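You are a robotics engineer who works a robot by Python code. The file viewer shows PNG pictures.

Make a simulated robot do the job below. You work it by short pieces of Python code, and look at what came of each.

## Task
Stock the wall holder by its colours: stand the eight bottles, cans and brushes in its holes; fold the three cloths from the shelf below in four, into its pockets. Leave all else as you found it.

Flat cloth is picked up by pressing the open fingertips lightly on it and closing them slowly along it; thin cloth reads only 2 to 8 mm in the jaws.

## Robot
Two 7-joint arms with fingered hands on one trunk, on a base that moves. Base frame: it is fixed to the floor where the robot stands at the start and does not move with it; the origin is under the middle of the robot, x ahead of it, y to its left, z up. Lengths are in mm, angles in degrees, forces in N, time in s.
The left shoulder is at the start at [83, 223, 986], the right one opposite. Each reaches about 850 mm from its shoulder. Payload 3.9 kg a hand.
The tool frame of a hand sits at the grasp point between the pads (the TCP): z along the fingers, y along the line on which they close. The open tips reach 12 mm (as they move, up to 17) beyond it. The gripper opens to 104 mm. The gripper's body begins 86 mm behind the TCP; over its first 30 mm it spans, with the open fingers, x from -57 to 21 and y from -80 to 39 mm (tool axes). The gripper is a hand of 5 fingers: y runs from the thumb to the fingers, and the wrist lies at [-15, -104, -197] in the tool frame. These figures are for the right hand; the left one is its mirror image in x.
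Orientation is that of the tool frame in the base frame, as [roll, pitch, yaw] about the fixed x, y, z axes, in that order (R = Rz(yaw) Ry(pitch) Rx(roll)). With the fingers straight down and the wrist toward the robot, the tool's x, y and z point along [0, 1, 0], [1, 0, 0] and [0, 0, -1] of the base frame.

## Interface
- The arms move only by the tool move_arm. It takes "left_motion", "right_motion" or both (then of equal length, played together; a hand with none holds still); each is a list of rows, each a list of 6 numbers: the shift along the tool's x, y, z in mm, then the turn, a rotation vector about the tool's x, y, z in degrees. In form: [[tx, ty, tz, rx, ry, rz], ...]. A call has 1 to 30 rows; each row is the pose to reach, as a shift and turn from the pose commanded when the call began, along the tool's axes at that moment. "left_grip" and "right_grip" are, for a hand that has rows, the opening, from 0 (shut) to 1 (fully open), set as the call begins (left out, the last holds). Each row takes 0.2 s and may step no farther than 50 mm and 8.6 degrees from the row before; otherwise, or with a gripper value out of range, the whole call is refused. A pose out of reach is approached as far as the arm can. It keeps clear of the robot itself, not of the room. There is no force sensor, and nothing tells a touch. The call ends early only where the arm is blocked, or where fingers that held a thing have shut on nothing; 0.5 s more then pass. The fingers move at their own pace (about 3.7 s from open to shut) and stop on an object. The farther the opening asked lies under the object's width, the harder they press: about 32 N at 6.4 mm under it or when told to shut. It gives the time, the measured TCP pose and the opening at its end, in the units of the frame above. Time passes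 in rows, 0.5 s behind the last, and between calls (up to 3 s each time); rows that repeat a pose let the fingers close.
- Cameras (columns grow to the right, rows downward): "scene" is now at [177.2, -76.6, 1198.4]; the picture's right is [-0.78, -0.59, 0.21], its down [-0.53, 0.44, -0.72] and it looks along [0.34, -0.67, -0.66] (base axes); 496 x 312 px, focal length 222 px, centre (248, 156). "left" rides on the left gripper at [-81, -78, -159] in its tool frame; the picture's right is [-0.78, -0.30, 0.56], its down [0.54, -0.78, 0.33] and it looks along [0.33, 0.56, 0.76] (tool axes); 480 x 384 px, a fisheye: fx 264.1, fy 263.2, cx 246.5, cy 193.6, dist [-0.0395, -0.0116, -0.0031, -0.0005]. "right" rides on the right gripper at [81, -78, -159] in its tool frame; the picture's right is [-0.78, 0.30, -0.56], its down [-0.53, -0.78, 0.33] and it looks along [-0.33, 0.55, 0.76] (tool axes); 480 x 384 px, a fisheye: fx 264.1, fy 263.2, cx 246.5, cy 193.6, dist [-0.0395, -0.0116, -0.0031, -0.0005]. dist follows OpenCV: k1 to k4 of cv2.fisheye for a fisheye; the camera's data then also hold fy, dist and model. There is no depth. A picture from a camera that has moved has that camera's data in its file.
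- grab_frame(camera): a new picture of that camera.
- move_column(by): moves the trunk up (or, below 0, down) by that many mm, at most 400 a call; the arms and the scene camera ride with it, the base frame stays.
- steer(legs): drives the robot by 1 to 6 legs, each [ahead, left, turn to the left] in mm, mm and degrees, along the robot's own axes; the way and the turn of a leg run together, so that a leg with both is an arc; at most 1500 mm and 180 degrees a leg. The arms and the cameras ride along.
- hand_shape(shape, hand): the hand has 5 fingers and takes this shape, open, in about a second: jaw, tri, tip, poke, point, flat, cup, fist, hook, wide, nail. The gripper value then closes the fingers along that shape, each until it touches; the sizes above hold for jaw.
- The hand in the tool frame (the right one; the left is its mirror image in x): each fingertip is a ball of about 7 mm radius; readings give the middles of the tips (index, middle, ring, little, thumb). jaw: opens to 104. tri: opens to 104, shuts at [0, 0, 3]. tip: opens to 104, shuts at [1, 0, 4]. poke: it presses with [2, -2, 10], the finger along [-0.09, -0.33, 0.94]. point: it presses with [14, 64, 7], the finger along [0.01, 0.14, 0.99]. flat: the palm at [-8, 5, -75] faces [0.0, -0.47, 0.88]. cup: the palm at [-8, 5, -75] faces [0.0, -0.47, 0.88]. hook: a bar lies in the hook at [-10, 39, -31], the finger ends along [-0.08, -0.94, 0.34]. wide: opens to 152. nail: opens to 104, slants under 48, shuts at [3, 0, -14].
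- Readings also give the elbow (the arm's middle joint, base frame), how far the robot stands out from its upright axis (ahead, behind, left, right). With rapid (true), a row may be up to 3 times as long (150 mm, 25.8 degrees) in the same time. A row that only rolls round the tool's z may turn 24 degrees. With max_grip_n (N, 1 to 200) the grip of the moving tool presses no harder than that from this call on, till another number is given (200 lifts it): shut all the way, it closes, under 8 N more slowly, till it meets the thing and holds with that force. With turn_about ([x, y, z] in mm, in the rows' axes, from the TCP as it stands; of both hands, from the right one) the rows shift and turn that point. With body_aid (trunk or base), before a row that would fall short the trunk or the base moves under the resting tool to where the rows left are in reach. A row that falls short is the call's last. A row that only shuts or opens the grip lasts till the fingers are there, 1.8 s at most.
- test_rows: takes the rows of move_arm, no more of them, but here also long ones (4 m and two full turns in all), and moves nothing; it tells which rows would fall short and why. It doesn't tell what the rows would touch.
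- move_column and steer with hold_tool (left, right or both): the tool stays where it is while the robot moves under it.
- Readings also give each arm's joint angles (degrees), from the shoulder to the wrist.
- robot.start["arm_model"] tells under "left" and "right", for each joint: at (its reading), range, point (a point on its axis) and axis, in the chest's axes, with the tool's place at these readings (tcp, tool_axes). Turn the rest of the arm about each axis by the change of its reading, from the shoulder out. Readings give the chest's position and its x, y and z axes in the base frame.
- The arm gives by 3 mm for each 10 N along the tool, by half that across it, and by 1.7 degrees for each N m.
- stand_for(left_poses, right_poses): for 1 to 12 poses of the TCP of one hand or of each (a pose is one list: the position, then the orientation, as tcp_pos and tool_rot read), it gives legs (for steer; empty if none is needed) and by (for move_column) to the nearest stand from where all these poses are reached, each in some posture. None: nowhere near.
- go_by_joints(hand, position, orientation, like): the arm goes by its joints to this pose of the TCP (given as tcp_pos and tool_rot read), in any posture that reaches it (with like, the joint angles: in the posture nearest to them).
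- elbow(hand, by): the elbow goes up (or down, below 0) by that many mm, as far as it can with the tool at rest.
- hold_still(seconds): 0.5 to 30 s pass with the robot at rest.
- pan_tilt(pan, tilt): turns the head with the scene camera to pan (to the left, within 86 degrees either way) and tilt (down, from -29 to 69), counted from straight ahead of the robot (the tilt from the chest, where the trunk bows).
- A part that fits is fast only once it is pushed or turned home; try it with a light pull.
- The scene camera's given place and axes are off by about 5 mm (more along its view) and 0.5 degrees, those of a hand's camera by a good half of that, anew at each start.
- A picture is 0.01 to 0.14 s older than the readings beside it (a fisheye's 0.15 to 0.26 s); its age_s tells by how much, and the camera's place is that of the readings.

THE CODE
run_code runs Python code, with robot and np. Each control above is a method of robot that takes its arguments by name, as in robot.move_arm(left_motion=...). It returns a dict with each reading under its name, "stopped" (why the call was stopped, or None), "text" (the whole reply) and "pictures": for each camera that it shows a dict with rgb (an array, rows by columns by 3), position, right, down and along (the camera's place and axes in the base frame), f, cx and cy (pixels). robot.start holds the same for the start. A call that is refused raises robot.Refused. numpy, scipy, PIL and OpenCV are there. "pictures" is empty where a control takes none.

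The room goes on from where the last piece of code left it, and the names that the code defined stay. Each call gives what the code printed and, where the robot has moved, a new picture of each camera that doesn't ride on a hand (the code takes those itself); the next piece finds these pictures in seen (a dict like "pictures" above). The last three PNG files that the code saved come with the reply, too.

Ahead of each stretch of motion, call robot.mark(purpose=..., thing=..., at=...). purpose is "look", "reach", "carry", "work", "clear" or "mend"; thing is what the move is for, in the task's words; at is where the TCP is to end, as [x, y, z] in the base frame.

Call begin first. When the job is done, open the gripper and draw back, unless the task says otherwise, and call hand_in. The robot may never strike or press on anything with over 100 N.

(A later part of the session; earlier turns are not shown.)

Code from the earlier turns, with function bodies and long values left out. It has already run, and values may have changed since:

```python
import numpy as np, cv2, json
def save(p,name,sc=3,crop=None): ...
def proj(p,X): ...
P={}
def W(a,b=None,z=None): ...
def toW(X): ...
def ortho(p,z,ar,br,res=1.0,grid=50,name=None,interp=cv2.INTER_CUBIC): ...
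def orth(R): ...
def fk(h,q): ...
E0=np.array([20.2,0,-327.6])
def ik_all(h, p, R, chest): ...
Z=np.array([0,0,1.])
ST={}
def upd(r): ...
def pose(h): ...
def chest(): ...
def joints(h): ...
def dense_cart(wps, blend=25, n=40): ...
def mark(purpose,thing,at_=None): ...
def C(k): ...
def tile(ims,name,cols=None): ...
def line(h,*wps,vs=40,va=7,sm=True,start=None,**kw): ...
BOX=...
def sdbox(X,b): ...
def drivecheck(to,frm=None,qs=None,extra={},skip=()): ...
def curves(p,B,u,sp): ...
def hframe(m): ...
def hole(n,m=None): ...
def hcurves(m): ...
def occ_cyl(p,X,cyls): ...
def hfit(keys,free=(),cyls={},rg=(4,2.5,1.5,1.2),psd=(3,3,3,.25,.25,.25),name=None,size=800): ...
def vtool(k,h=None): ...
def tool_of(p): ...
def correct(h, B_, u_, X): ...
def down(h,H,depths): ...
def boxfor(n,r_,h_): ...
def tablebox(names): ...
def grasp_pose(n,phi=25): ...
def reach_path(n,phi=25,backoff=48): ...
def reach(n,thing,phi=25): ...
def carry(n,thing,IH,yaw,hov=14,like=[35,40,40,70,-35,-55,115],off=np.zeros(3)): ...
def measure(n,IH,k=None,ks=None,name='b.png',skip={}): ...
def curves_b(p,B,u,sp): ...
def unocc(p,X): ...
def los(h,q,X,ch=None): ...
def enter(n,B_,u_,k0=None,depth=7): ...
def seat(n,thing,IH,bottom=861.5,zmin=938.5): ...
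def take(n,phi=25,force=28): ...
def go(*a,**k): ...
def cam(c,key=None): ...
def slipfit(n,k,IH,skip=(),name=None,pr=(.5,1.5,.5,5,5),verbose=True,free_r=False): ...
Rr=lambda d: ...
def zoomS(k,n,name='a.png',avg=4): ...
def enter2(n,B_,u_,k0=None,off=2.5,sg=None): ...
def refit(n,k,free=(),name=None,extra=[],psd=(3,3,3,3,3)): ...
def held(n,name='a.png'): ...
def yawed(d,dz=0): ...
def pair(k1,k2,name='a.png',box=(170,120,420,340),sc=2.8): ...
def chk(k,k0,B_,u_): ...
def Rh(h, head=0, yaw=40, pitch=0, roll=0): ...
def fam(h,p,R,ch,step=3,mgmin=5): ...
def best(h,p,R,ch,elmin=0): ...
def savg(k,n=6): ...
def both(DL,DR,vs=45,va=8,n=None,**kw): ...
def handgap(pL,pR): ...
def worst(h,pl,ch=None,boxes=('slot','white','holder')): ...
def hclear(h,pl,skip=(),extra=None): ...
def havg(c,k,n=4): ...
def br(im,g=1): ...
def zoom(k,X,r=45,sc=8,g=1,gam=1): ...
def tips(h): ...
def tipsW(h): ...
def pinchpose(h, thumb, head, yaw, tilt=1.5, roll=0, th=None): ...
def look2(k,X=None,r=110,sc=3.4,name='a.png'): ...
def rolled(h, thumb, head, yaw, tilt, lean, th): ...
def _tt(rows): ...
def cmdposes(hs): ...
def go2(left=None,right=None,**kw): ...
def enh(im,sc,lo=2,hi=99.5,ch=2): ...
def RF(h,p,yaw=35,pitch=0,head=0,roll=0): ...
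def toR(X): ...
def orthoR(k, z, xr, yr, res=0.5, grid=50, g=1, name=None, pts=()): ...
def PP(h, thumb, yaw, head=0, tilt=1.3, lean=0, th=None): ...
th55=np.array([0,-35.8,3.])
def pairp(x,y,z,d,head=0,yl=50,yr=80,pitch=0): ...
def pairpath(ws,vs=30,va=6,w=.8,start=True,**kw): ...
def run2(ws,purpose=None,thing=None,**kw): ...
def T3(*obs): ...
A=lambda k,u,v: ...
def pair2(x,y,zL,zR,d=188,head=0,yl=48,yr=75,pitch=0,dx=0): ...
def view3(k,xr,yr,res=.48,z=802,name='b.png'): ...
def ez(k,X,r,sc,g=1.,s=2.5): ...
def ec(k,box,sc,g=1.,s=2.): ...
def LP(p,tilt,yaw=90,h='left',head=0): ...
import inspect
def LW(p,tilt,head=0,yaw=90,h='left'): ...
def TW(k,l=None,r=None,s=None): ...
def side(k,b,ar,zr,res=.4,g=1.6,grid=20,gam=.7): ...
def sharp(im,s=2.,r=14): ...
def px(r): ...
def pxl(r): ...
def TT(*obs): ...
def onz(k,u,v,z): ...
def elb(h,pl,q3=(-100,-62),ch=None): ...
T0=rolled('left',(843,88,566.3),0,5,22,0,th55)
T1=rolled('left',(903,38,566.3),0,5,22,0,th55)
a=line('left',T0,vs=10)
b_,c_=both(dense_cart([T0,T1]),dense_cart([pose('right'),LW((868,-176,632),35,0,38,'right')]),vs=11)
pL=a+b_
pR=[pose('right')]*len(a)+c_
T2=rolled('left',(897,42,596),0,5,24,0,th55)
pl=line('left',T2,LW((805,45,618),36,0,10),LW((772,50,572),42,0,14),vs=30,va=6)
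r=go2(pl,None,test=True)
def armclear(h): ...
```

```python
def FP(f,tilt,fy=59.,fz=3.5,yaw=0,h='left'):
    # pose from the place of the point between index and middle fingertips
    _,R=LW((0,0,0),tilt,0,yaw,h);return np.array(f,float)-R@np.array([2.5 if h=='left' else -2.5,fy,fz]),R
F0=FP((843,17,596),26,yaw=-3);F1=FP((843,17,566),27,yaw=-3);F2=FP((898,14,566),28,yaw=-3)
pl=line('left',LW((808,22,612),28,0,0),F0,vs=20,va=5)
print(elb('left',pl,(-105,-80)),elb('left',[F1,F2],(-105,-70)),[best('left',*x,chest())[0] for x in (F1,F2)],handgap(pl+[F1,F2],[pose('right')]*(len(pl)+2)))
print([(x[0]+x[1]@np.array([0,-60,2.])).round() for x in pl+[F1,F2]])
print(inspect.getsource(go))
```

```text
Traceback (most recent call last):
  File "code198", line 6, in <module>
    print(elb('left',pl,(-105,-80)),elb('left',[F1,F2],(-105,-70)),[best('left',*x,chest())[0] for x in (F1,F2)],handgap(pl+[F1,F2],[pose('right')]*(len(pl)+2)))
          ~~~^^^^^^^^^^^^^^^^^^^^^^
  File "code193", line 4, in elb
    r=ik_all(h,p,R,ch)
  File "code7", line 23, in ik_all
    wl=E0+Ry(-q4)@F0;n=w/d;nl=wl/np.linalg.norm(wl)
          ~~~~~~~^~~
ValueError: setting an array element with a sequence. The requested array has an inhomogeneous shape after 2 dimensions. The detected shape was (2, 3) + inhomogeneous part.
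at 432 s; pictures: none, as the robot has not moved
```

```python
import linecache
src={k:''.join(v[2]) for k,v in linecache.cache.items() if k.startswith('code') and len(v)>2}
print(E0,[l for l in src['code53'].splitlines() if 'E0' in l][:3])
F0=np.array([-19.8,0,-302.4]);R0=orth(fk('right',np.zeros(7))[1]);E0=np.array([20.2,0,-327.6])
import types
_g=dict(globals());ik_all=types.FunctionType(ik_all.__code__,_g,'ik_all')
for h in('left','right'):
    Q,el,mg=ik_all(h,*pose(h),chest());i=np.argmin(np.abs(Q-joints(h)).sum(1));print(Q[i].round(),joints(h),el[i].round(),toW(ST[h+'_elbow']).round())
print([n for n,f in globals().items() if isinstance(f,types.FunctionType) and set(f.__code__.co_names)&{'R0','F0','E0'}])
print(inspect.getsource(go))
fA=FP((843,17,596),26,yaw=-3);fB=FP((843,17,566),27,yaw=-3);fC=FP((898,14,566),28,yaw=-3)
pl=line('left',LW((808,22,612),28,0,0),fA,vs=20,va=5)
print(elb('left',pl,(-105,-80)),elb('left',[fB,fC],(-105,-70)),[best('left',*x,chest())[0] for x in (fB,fC)],handgap(pl+[fB,fC],[pose('right')]*(len(pl)+2)))
print([(x[0]+x[1]@np.array([0,-60,2.])).round() for x in pl+[fB,fC]])
```

```text
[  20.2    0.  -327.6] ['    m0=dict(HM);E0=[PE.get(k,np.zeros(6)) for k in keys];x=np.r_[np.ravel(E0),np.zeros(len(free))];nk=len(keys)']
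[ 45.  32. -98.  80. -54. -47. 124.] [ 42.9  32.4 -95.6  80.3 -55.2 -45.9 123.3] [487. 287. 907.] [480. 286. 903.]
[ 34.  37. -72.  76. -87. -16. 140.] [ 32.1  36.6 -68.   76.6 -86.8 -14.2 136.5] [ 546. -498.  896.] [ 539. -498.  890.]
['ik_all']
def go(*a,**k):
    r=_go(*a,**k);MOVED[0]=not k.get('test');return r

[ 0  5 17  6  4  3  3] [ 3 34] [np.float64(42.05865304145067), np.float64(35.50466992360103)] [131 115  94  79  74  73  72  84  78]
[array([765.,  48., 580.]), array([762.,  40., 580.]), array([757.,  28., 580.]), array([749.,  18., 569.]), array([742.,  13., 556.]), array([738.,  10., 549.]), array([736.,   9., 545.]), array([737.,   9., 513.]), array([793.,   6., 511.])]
at 432 s; pictures: none, as the robot has not moved
```

```python
print(elb('left',pl+[fB,fC],(-130,-112)))
mark('mend','green cloth',pose('left')[0]);r=upd(robot.elbow(hand='left',by=60));print(joints('left'),toW(ST['left_elbow']),armclear('left'),pose('left')[0],ST['time_s'])
```

```text
[28 36 49 48 51 53 54 45 70]
[  63.8   24.  -131.8   79.6  -41.4  -62.3  141.8] [562.7 258.  963. ] [105, 75, 52, 41, 52, 111] [815.3  44.2 615.4] 433.8
at 434 s; pictures: scene
```

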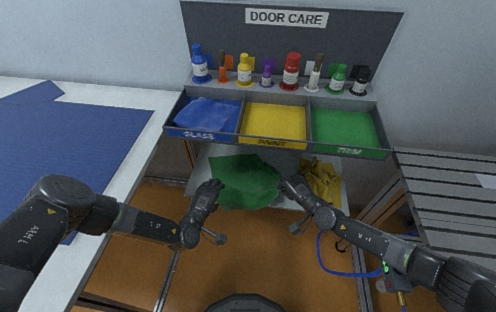

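```python
def safe(h,pl,lo=8,d=(-12,14)):
    q=joints(h)[2];c=elb(h,pl,(q+d[0],q+d[1]));print(h,'arm clear',c);return c.min()>=lo
pl=line('left',LW((808,24,610),28,0,0),fA,vs=16,va=4)
if safe('left',pl+[fB,fC]) and go2(pl,None,test=True)['text'].startswith('every'):
    mark('reach','green cloth',fB[0]);go2(pl,None,lg=1);print(armclear('left'),tipsW('left'),ST['left_fingertips'])
    look2('u15')
```

```text
left arm clear [35 42 53 53 57 59 61 62 56 80]
every row is in reach
left fingertips at the last pose, as now bent (base frame): [[775.0, -274.0, 585.0], [780.0, -258.0, 585.0], [783.0, -242.0, 589.0], [785.0, -226.0, 601.0], [716.0, -250.0, 555.0]]
left at [788.5  11.7 574.3] err [-0.2  0.   1. ] 0.3 w 98.0 q [  54.1   18.8 -118.7   77.6  -24.7  -66.2  126.3] t 435.6
[64, 54, 59, 80, 111, 189] [[842.5   8.8 596.8]
 [842.   25.7 596. ]
 [734.2   8.5 547.5]] [[-5.8, 58.2, 3.4], [11.1, 58.2, 4.4], [26.6, 59.1, 0.1], [41.9, 53.8, -16.2], [-0.2, -60.6, 0.1]]
left [788.1  11.6 574.6] w 98.0 [[-5.8, 58.2, 3.4], [11.1, 58.2, 4.4], [-0.2, -60.6, 0.1]] tipz [597.2 596.4 547.8]
right [ 868.2 -176.7  631.3] w 0.0 [[4.2, 3.7, 3.8], [-9.9, 0.8, 5.6], [-1.6, -10.7, 3.9]] tipz [630.3 627.2 622. ]
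at 436 s; pictures: scene, a.png
```

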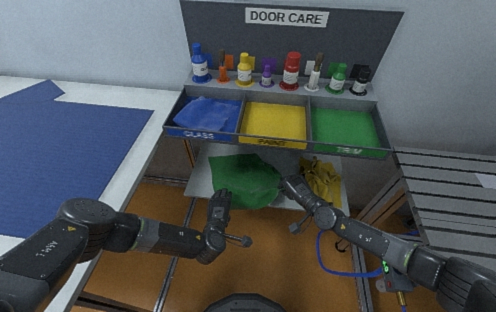

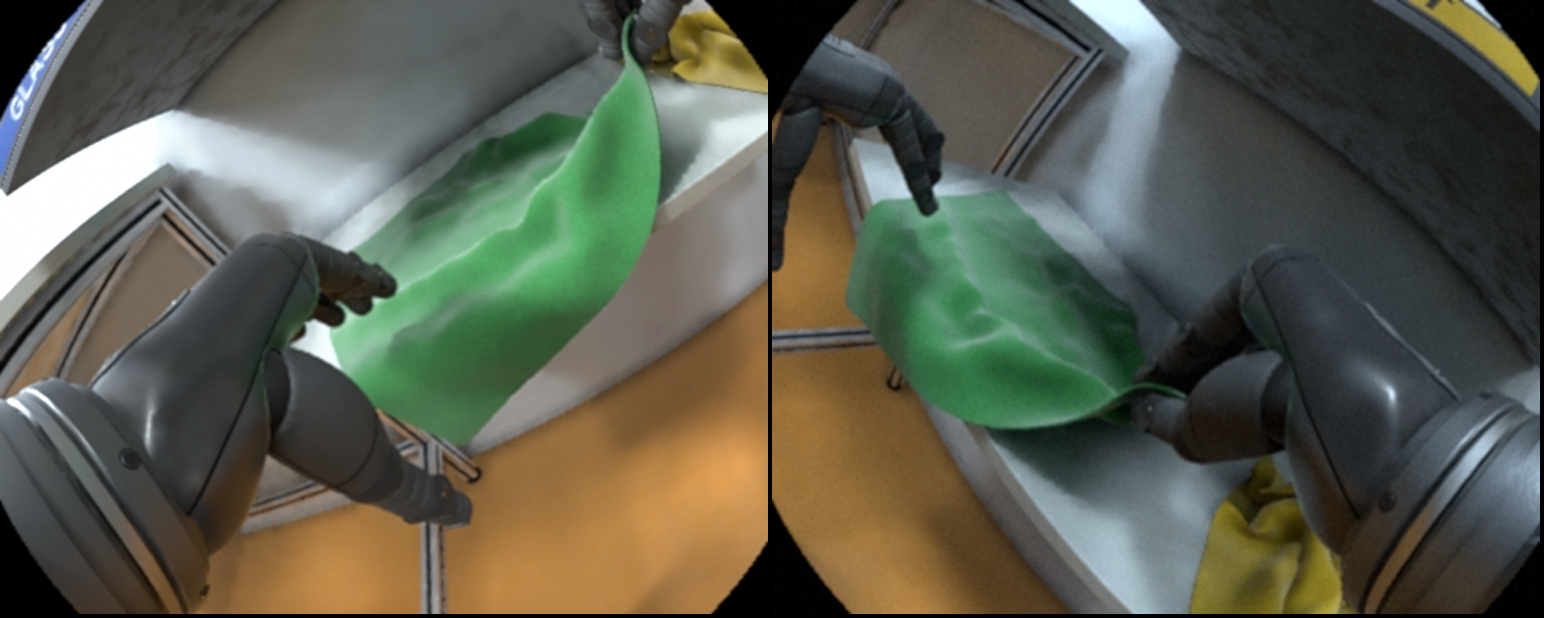

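```python
fB=FP((843,17,565.7),27,58.2,3.9,yaw=-3);fC=FP((895,15,565.7),28,58.2,3.9,yaw=-3)
a_=line('left',fB,vs=10);b_,c_=both(dense_cart([fB,fC]),dense_cart([pose('right'),LW((903,-180,614),33,0,38,'right')]),vs=10)
pL=a_+b_;pR=[pose('right')]*len(a_)+c_
print(handgap(pL,pR).min())
if safe('left',pL[::3]) and safe('right',pR[::3]) and go2(pL,pR,test=True)['text'].startswith('every'):
    mark('work','green cloth',fC[0]);go2(pL,pR);print(tipsW('left'),armclear('left'),armclear('right'))
    look2('u16');savg('u16');save(br(P['u16']['rgb'],1.5),'b.png',6,(150,130,350,260))
```

```text
72
left arm clear [42 36 36 42 50]
right arm clear [20 20 21 26 32]
every row is in reach
left fingertips at the last pose, as now bent (base frame): [[843.0, -300.0, 566.0], [849.0, -284.0, 566.0], [852.0, -268.0, 569.0], [845.0, -250.0, 582.0], [744.0, -264.0, 512.0]]
right fingertips at the last pose, as now bent (base frame): [[791.0, -473.0, 613.0], [793.0, -487.0, 610.0], [796.0, -504.0, 613.0], [795.0, -521.0, 625.0], [781.0, -481.0, 605.0]]
left at [841.4  10.3 542.2] err [-0.6  0.6  0.4] 0.3 w 98.0 q [  50.    11.  -114.9   56.1  -29.7  -54.7  131.2] t 438.7
right at [ 902.7 -180.8  613.5] err [-0.3 -0.8 -0.5] 0.3 w 0.0 q [  40.4   33.   -76.9   64.7 -100.8  -15.1  158.2] t 438.7
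[[895.1   6.8 567. ]
 [894.2  24.2 565.8]
 [788.1   7.4 513.6]] [63, 65, 79, 103, 130, 190] [51, 47, 53, 69, 93, 100]
left [841.   10.2 542.7] w 98.0 [[-6.3, 58.8, 3.3], [11.1, 58.2, 4.4], [-0.2, -60.6, 0.1]] tipz [567.5 566.3 514. ]
right [ 903.  -180.6  613.2] w 0.0 [[4.2, 3.7, 3.8], [-9.9, 0.8, 5.6], [-1.6, -10.7, 3.9]] tipz [612.  608.9 604.1]
at 439 s; pictures: scene, a.png, b.png
```

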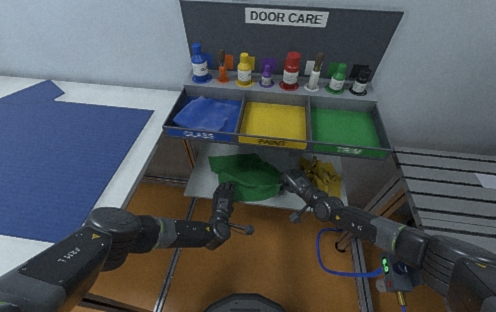

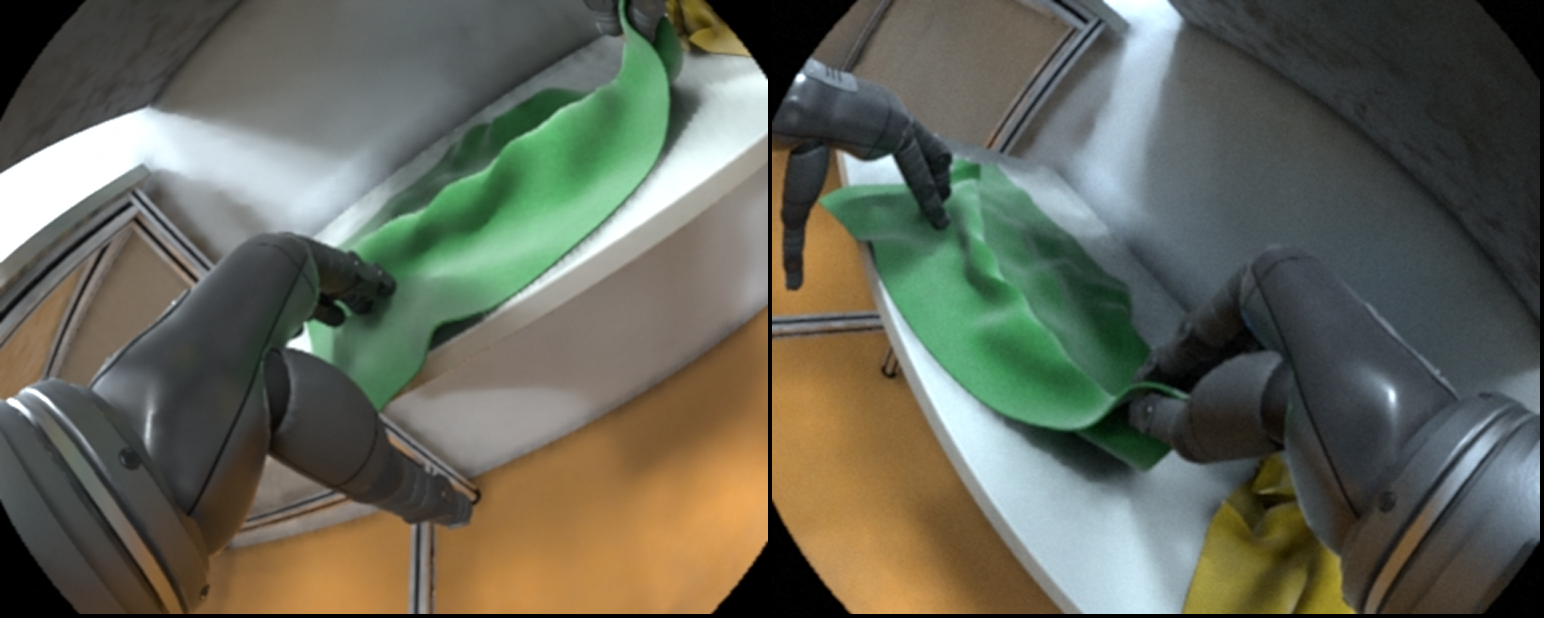

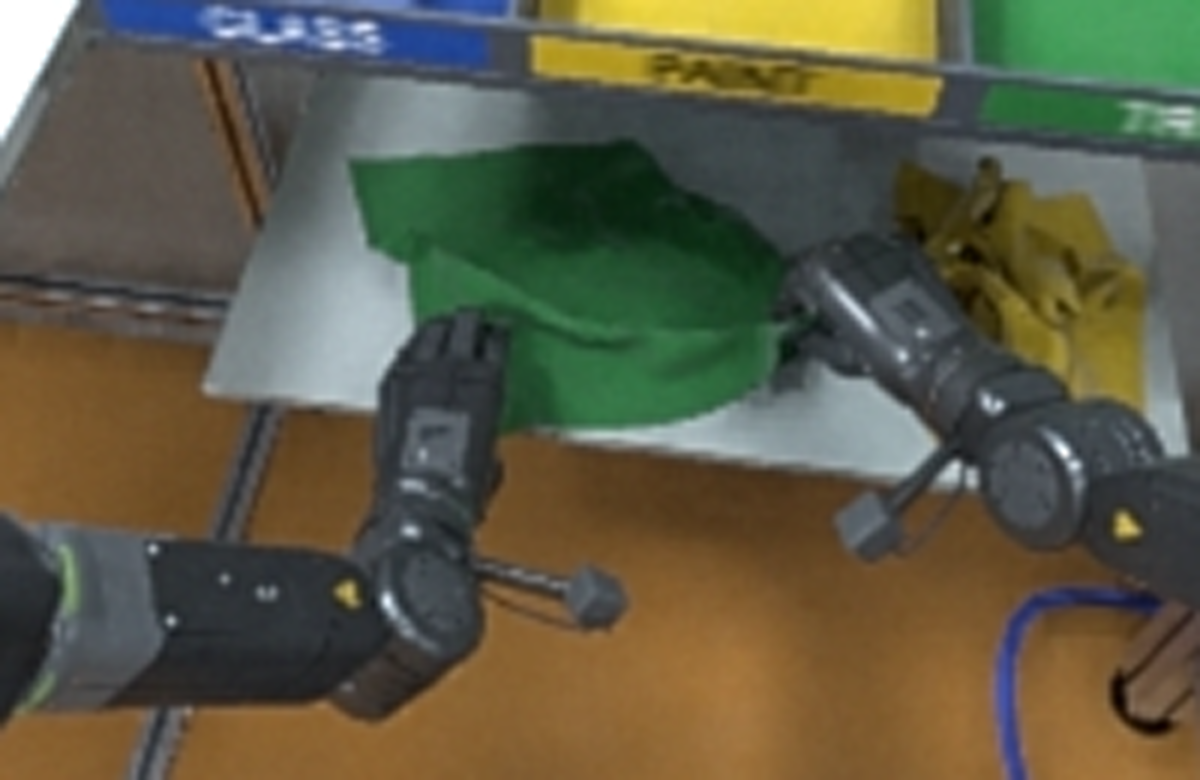

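```python
havg('right','ru16',10);havg('left','lu16',6)
for z in(545,552,560,568): print(z,onz('ru16',*px((818,202)),z),onz('ru16',*px((856,240)),z),'|',onz('lu16',*pxl((379,411)),z),onz('lu16',*pxl((422,365)),z),onz('lu16',*pxl((438,324)),z))
def epi(k1,uv,k2,zs,box,sc,g):
    im=ec(k2,box,sc,g,1)
    for z in zs:
        X=onz(k1,*uv,z);q=proj(C(k2),W(X));c=(int((q[0]-box[0]+.5)*sc),int((q[1]-box[1]+.5)*sc));cv2.circle(im,c,3,(255,0,0),-1);cv2.putText(im,str(z),(c[0]+4,c[1]),0,.4,(255,0,0),1)
    return im
tile([epi('ru16',px((818,202)),'lu16',range(530,580,8),(170,150,330,340),4.5,1.2),ec('ru16',(0,60,140,200),6,2,1)],'a.png')
```

```text
545 [806.2  50.5 545. ] [832.2   8.5 545. ] | [828.7  23.4 545. ] [843.5  -0.6 545. ] [866.4 -10.4 545. ]
552 [803.   39.4 552. ] [828.   -0.8 552. ] | [819.9  16.5 552. ] [833.6  -5.8 552. ] [854.9 -14.9 552. ]
560 [799.3  26.7 560. ] [823.  -11.5 560. ] | [809.8   8.6 560. ] [822.4 -11.7 560. ] [841.8 -20.1 560. ]
568 [795.7  13.9 568. ] [818.1 -22.2 568. ] | [799.7   0.7 568. ] [811.1 -17.7 568. ] [828.7 -25.3 568. ]
at 439 s; pictures: a.png
```

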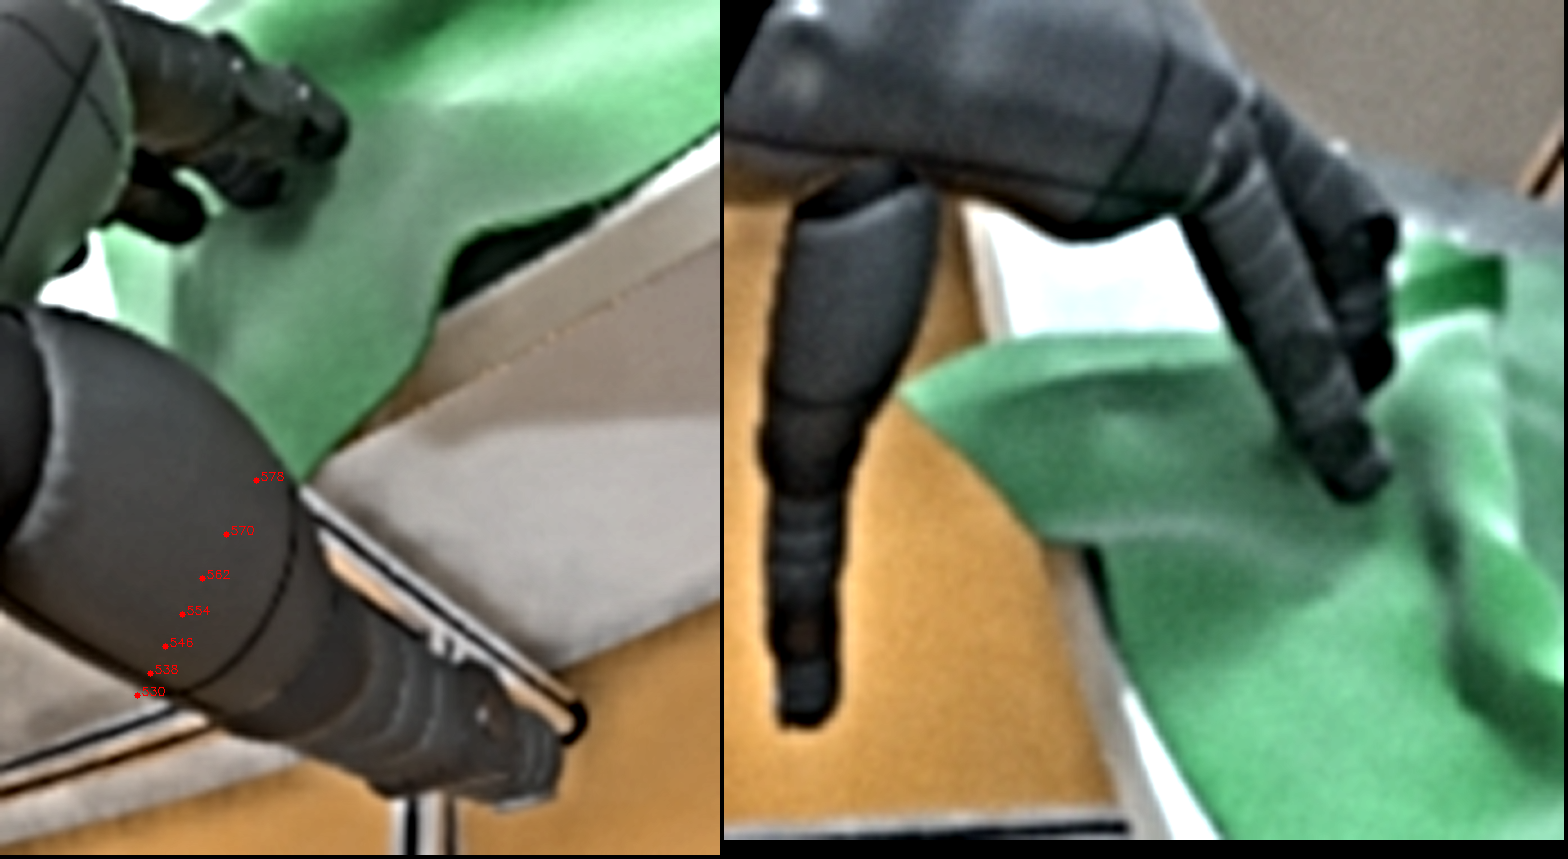

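```python
pl=[]
for i,(fa,fz,t) in enumerate([(895,567,30),(895,568,32),(894,568.5,34),(892,569,36),(886,572,38),(877,576,40),(868,578,42),(861,579,43.5),(858,579,44),(858,579,44)]):
    sp=max(119-5.6*(i+1),71.5);pl.append(FP((fa,15,fz),t,sp/2,3.9,yaw=-3))
    print((pl[-1][0]+pl[-1][1]@np.array([0,-sp/2,2.])).round(),end='')
print()
if safe('left',pl[::3]) and go2(pl,None,test=True)['text'].startswith('every'):
    go2(pl,None,lg=.53);print(tipsW('left'),armclear('left'))
    havg('right','ru17',8);havg('left','lu17',4)
    tile([ec('lu17',(170,130,350,340),4.2,1.2,1),ec('ru17',(0,60,140,200),6,2,1)],'a.png')
```

```text
[796.   7. 512.][803.   8. 512.][808.   8. 513.][813.   8. 514.][813.   9. 517.][811.   9. 523.][808.   9. 526.][806.  10. 529.][805.  10. 531.][805.  10. 531.]
left arm clear [52 58 46 44]
every row is in reach
left fingertips at the last pose, as now bent (base frame): [[824.0, -292.0, 596.0], [830.0, -276.0, 595.0], [832.0, -260.0, 598.0], [822.0, -240.0, 608.0], [743.0, -261.0, 515.0]]
left at [829.4  11.4 557.2] err [-0.3  0.4  0.2] 0.0 w 54.9 q [  44.2    9.  -116.8   50.3  -46.4  -68.3  142.9] t 441.1
[[857.4   7.4 577.4]
 [856.2  23.5 579.1]
 [806.3  10.3 530.9]] [57, 65, 86, 111, 135, 190]
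at 441 s; pictures: scene, a.png
```

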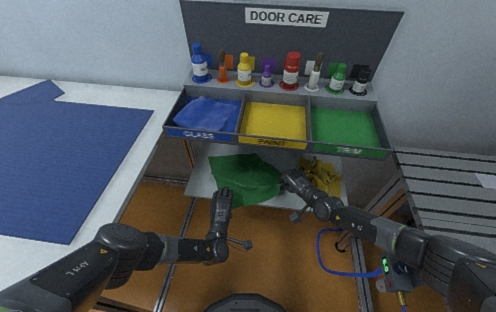

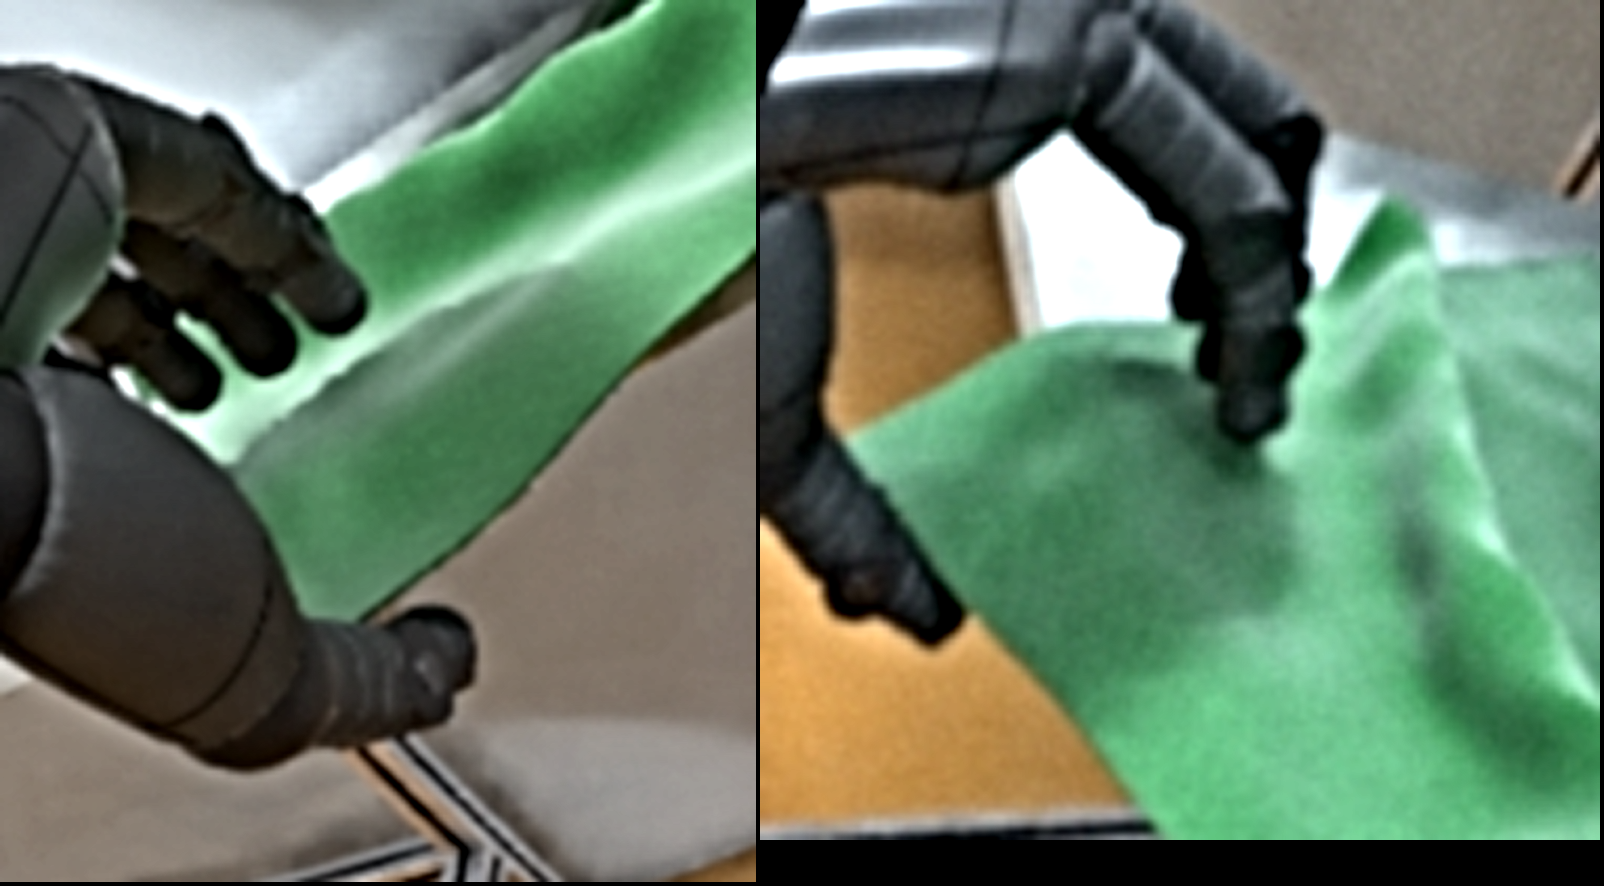

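```python
pp,RR=pose('left');p1=np.array([820,14,570.])
pl=[(pp+(p1-pp)*min(1,(i+1)/8),RR) for i in range(11)]
if safe('left',pl[::5]):
    go2(pl,None,lg=0,max_grip_n=15);print(tips('left'),tipsW('left'))
    havg('right','ru18',8);havg('left','lu18',4)
    tile([ec('lu18',(170,130,350,340),4.2,1.2,1),ec('ru18',(0,60,140,200),6,2,1)],'a.png')
```

```text
left arm clear [46 39 37]
left at [819.5  14.  570.2] err [-0.5  0.   0.2] 0.1 w 0.0 q [  45.3   12.4 -116.3   57.9  -46.1  -70.8  139.6] t 443.8
[[-6.4  1.9  4.2]
 [11.7  0.6  4.3]
 [ 0.3 -9.3  4. ]] [[824.1   7.9 568.5]
 [822.3  25.9 567.5]
 [815.6  14.1 560.9]]
at 448 s; pictures: scene, a.png
```

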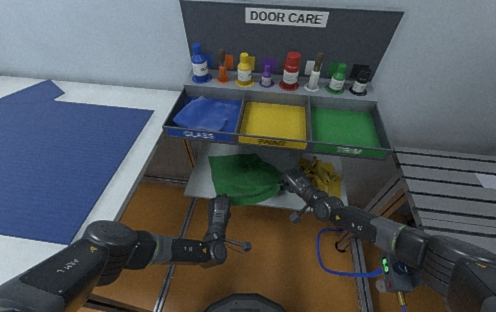

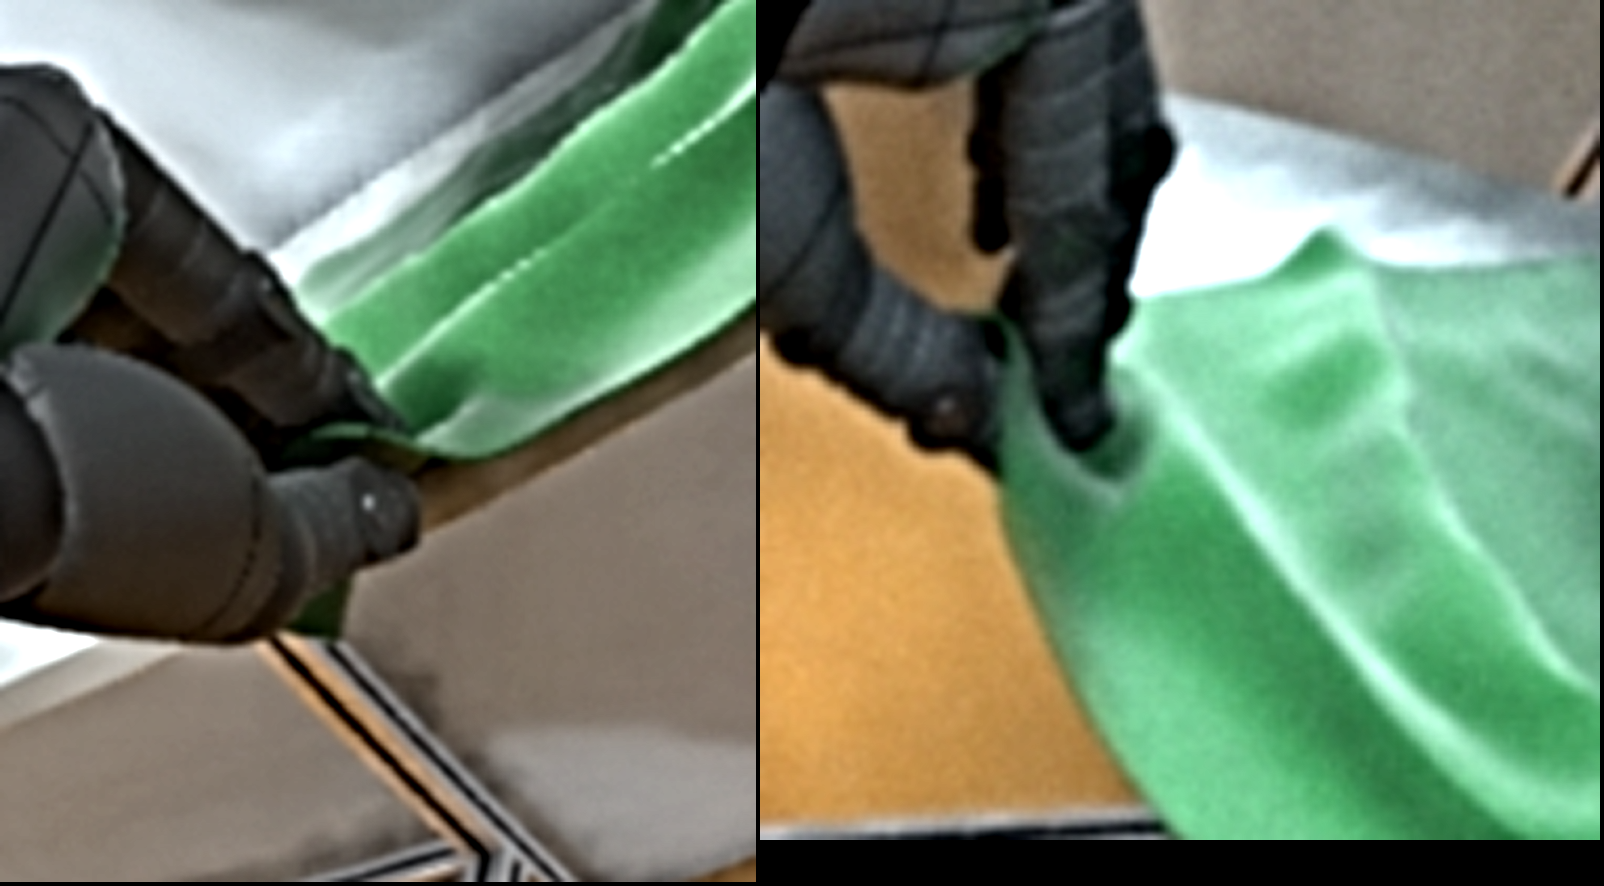

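```python
def pr(x,y,z,d,tilt,yaw=22,head=0,dz=0,dx=0):
    # both hands in the robot's frame, each tilted about its own finger line
    e=np.array([-np.sin(np.radians(head)),np.cos(np.radians(head)),0]);f=np.array([e[1],-e[0],0]);c=np.array([x,y,z],float);o=e*d/2+f*dx/2+Z*dz/2
    return LP(c+o,tilt,yaw,'left',head),LP(c-o,tilt,yaw,'right',head)
ws=[(LW((822,16,612),40,0,2),LW((880,-186,640),31,0,34,'right')),(LW((812,22,700),26,0,10),LW((815,-198,705),24,0,28,'right')),(LW((785,26,860),14,0,18),LW((790,-198,860),14,0,24,'right')),pr(470,0,1135,226,14)]
pL,pR=pairpath(ws,vs=32,va=6)
print(len(pL),handgap(pL,pR).min(),[round(np.linalg.norm(a[0]-b[0])) for a,b in zip(pL,pR)],hclear('left',pL,skip=('shelf',)).min(),hclear('right',pR,skip=('shelf',)).min())
print(safe('left',pL,d=(-5,22)),safe('right',pR,d=(-12,10)));r=go2(pL,pR,test=True)
```

```text
21 84 [215, 213, 212, 215, 218, 220, 221, 222, 223, 224, 224, 224, 224, 224, 225, 225, 225, 225, 226, 226, 226] 18 15
left arm clear [ 18  26  26  37  71  92 114 139 165 190 207 227 249 272 296 321 347 374 395 409 413]
right arm clear [ 45  46  48  55  67  83 101 117 132 147 163 179 196 213 232 251 297 314 322 328 330]
True True
every row is in reach
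left fingertips at the last pose, as now bent (base frame): [[747.0, -214.0, 1132.0], [751.0, -201.0, 1131.0], [760.0, -187.0, 1135.0], [768.0, -173.0, 1147.0], [740.0, -206.0, 1129.0]]
right fingertips at the last pose, as now bent (base frame): [[700.0, -425.0, 1132.0], [700.0, -440.0, 1130.0], [701.0, -457.0, 1134.0], [701.0, -473.0, 1147.0], [687.0, -432.0, 1129.0]]
at 448 s; pictures: scene
```

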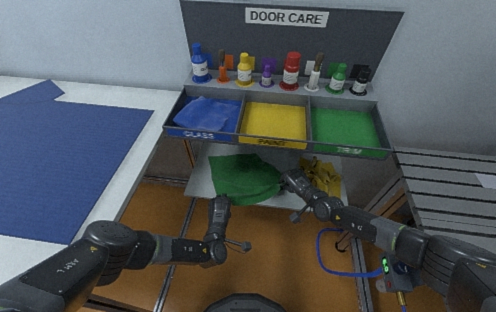

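```python
mark('carry','green cloth',pR[-1][0]);go2(pL[:8],pR[:8]);print(armclear('left'),armclear('right'))
look2('u19')
```

```text
left at [796.6  24.7 785. ] err [-1.   0.6 -0.3] 0.1 w 0.0 q [  87.5   38.6 -121.   115.5   -0.2  -53.1  102.5] t 450.0
right at [ 800.7 -198.6  786.9] err [-1.  -0.6 -0.8] 0.3 w 0.0 q [ 61.7  54.5 -91.1 122.1   2.9 -52.4  78.9] t 450.0
[230, 213, 194, 177, 167, 171] [161, 155, 150, 153, 165, 151]
left [796.2  24.4 785.6] w 0.0 [[-2.6, 3.6, 3.5], [9.9, -1.1, 4.4], [-1.3, -6.8, 4.3]] tipz [783.5 781.1 779.2]
right [ 801.2 -198.5  786.6] w 0.0 [[4.2, 3.7, 3.8], [-9.9, 0.8, 5.6], [-1.6, -10.7, 3.9]] tipz [784.2 781.5 779.5]
at 456 s; pictures: scene, a.png
```

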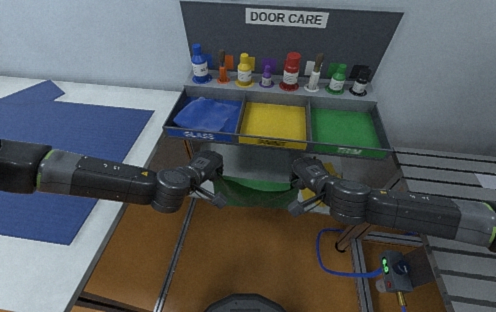

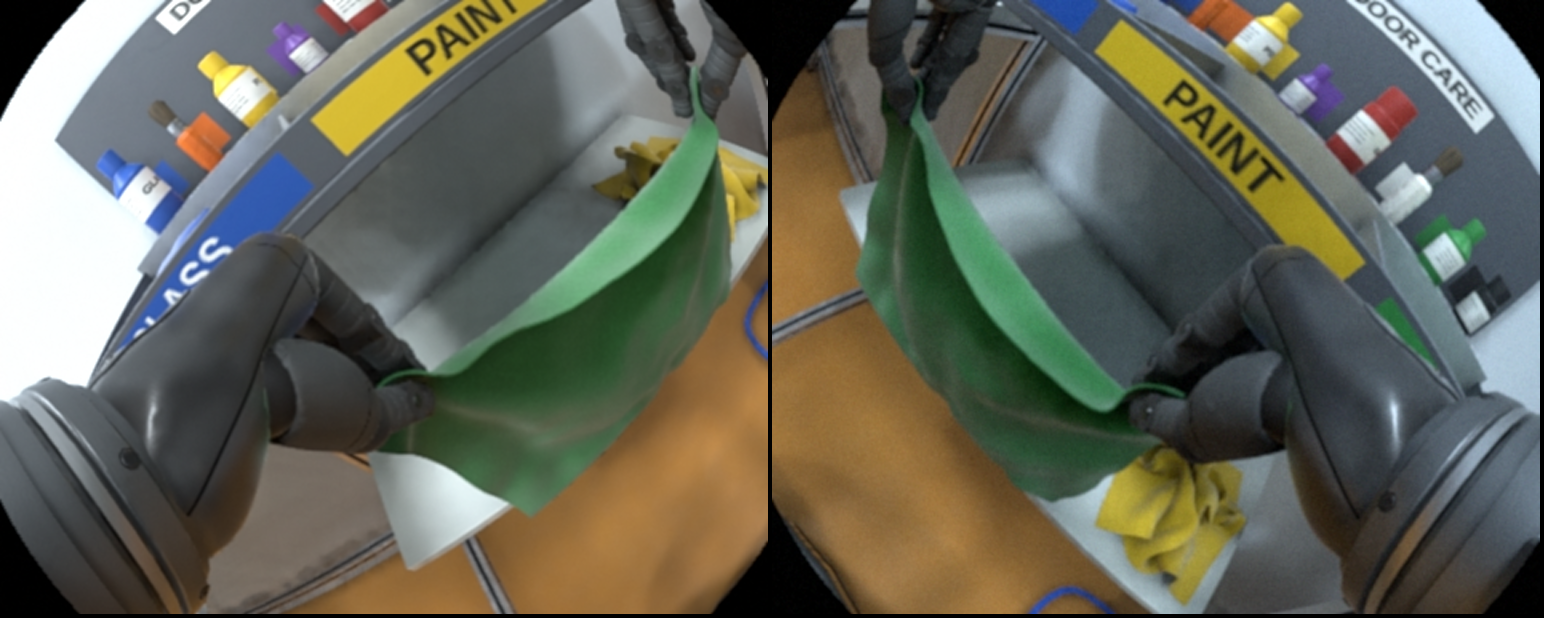

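```python
ws=[(LW((782,28,900),14,0,18),LW((787,-202,900),14,0,24,'right')),pr(470,0,1135,236,14)]
pL,pR=pairpath(ws,vs=36,va=6)
if safe('left',pL[::4]) and safe('right',pR[::4]) and hclear('left',pL).min()>10 and hclear('right',pR).min()>10 and go2(pL,pR,test=True)['text'].startswith('every'):
    go2(pL,pR);look2('u20');savg('u20');save(br(P['u20']['rgb'],1.5),'b.png',3)
lg=drivecheck((430,-195,-78))
```

```text
left arm clear [167 237 342 415]
right arm clear [144 216 321 362]
every row is in reach
left fingertips at the last pose, as now bent (base frame): [[748.0, -209.0, 1132.0], [752.0, -196.0, 1131.0], [761.0, -182.0, 1135.0], [769.0, -168.0, 1147.0], [741.0, -202.0, 1129.0]]
right fingertips at the last pose, as now bent (base frame): [[699.0, -430.0, 1132.0], [699.0, -445.0, 1131.0], [700.0, -462.0, 1134.0], [700.0, -478.0, 1147.0], [686.0, -437.0, 1129.0]]
left at [ 771.1   64.2 1135.4] err [0.2 0.9 0.4] 0.2 w 0.0 q [ 145.2   48.2 -115.9  119.9   84.5  -52.4   56.5] t 461.9
right at [ 802.  -169.7 1135. ] err [-0.1  0.9 -0. ] 0.4 w 0.0 q [107.1  47.8 -70.  119.5  72.8 -78.9  51.9] t 461.9
left [ 770.8   63.7 1135.3] w 0.0 [[-2.9, 5.0, 4.1], [9.9, -1.1, 4.4], [-1.3, -6.8, 4.3]] tipz [1132.5 1130.7 1129.5]
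right [ 802.2 -170.4 1134.9] w 0.0 [[4.2, 3.7, 3.8], [-11.1, 0.1, 3.9], [-1.6, -10.7, 3.9]] tipz [1132.2 1131.1 1128.6]
leg [148.4, -1.8, -85.6] min clear L,R,base,torso [193. 200.  55.  11.] at [11 12 12 11]
at 463 s; pictures: scene, a.png, b.png
```

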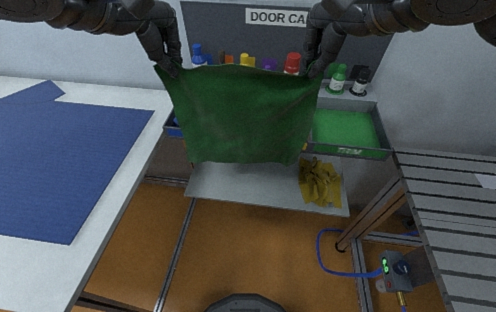

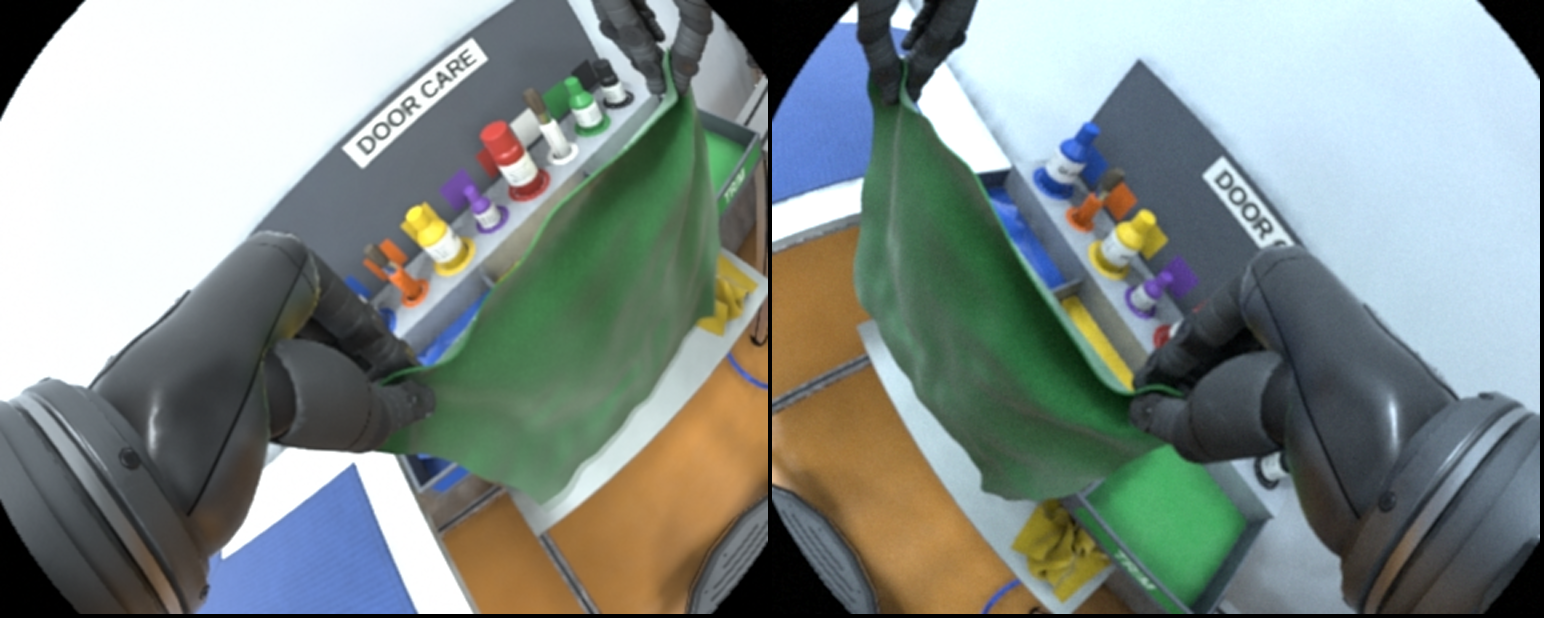

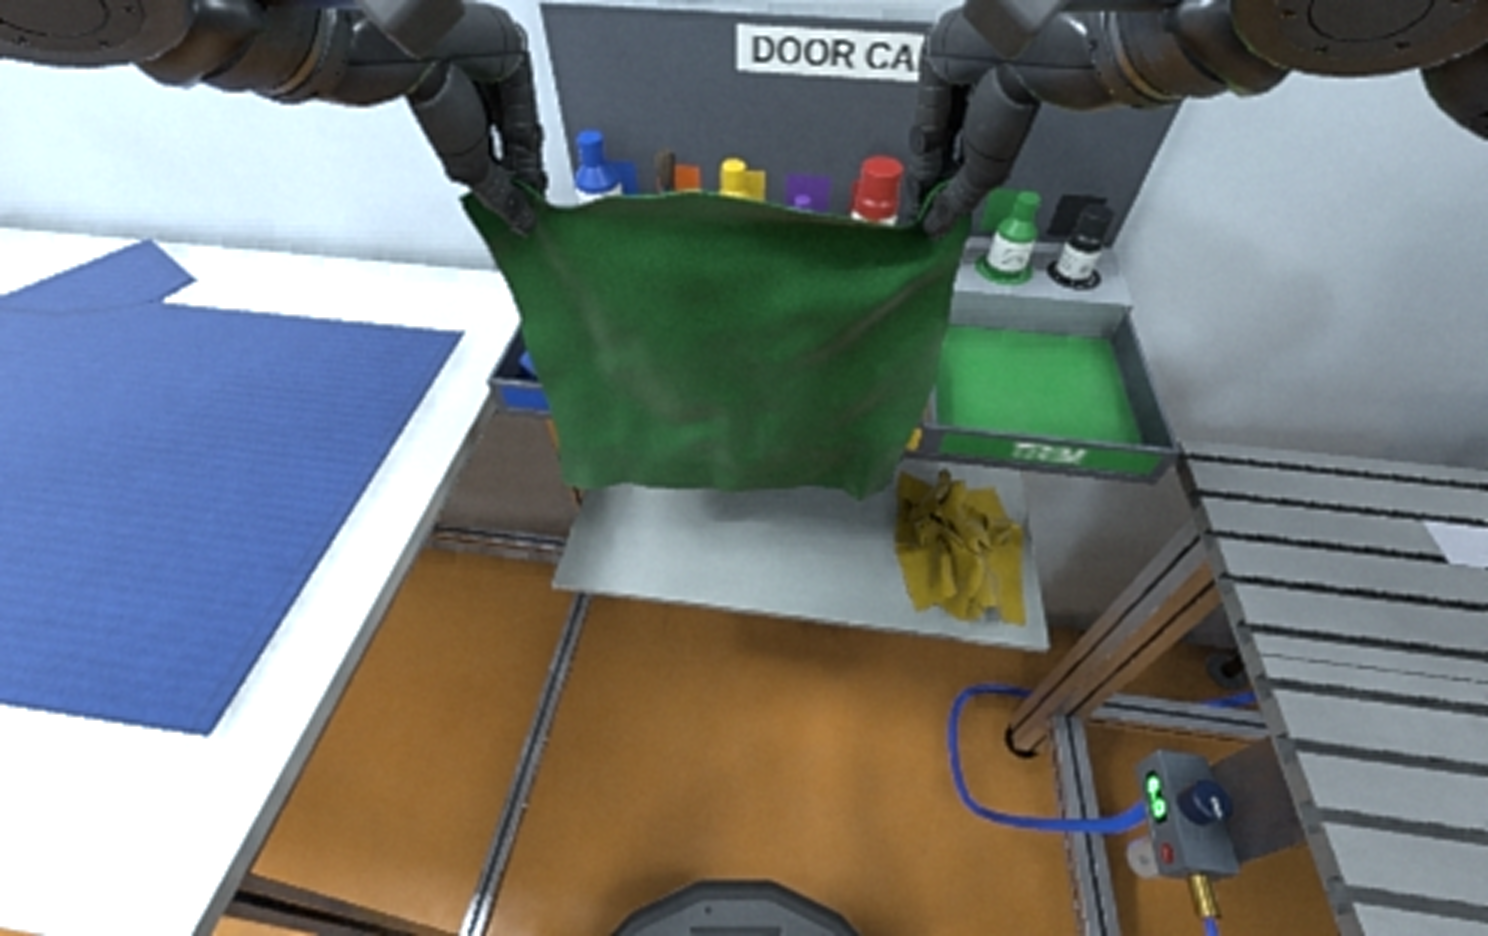

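```python
savg('u20',16);havg('right','ru20',10);havg('left','lu20',6)
tile([ec('u20',(255,105,325,175),9,2.2,2),ec('lu20',(370,130,470,250),5.5,1.2,2),ec('ru20',(120,250,240,330),6,1.9,2),ec('u20',(165,105,235,175),8,2.2,2)],'a.png',2)
print('BL',TT(('u20',193,166),('lu20',*pxl((545,505)))),'BR',TT(('u20',286.5,166),('ru20',*px((1040,501)))))
```

```text
BL (array([788.7, 101.2, 817. ]), [4.3, 4.3]) BR (array([ 877.6, -200.9,  756.8]), [21.3, 21.3])
at 463 s; pictures: a.png
```

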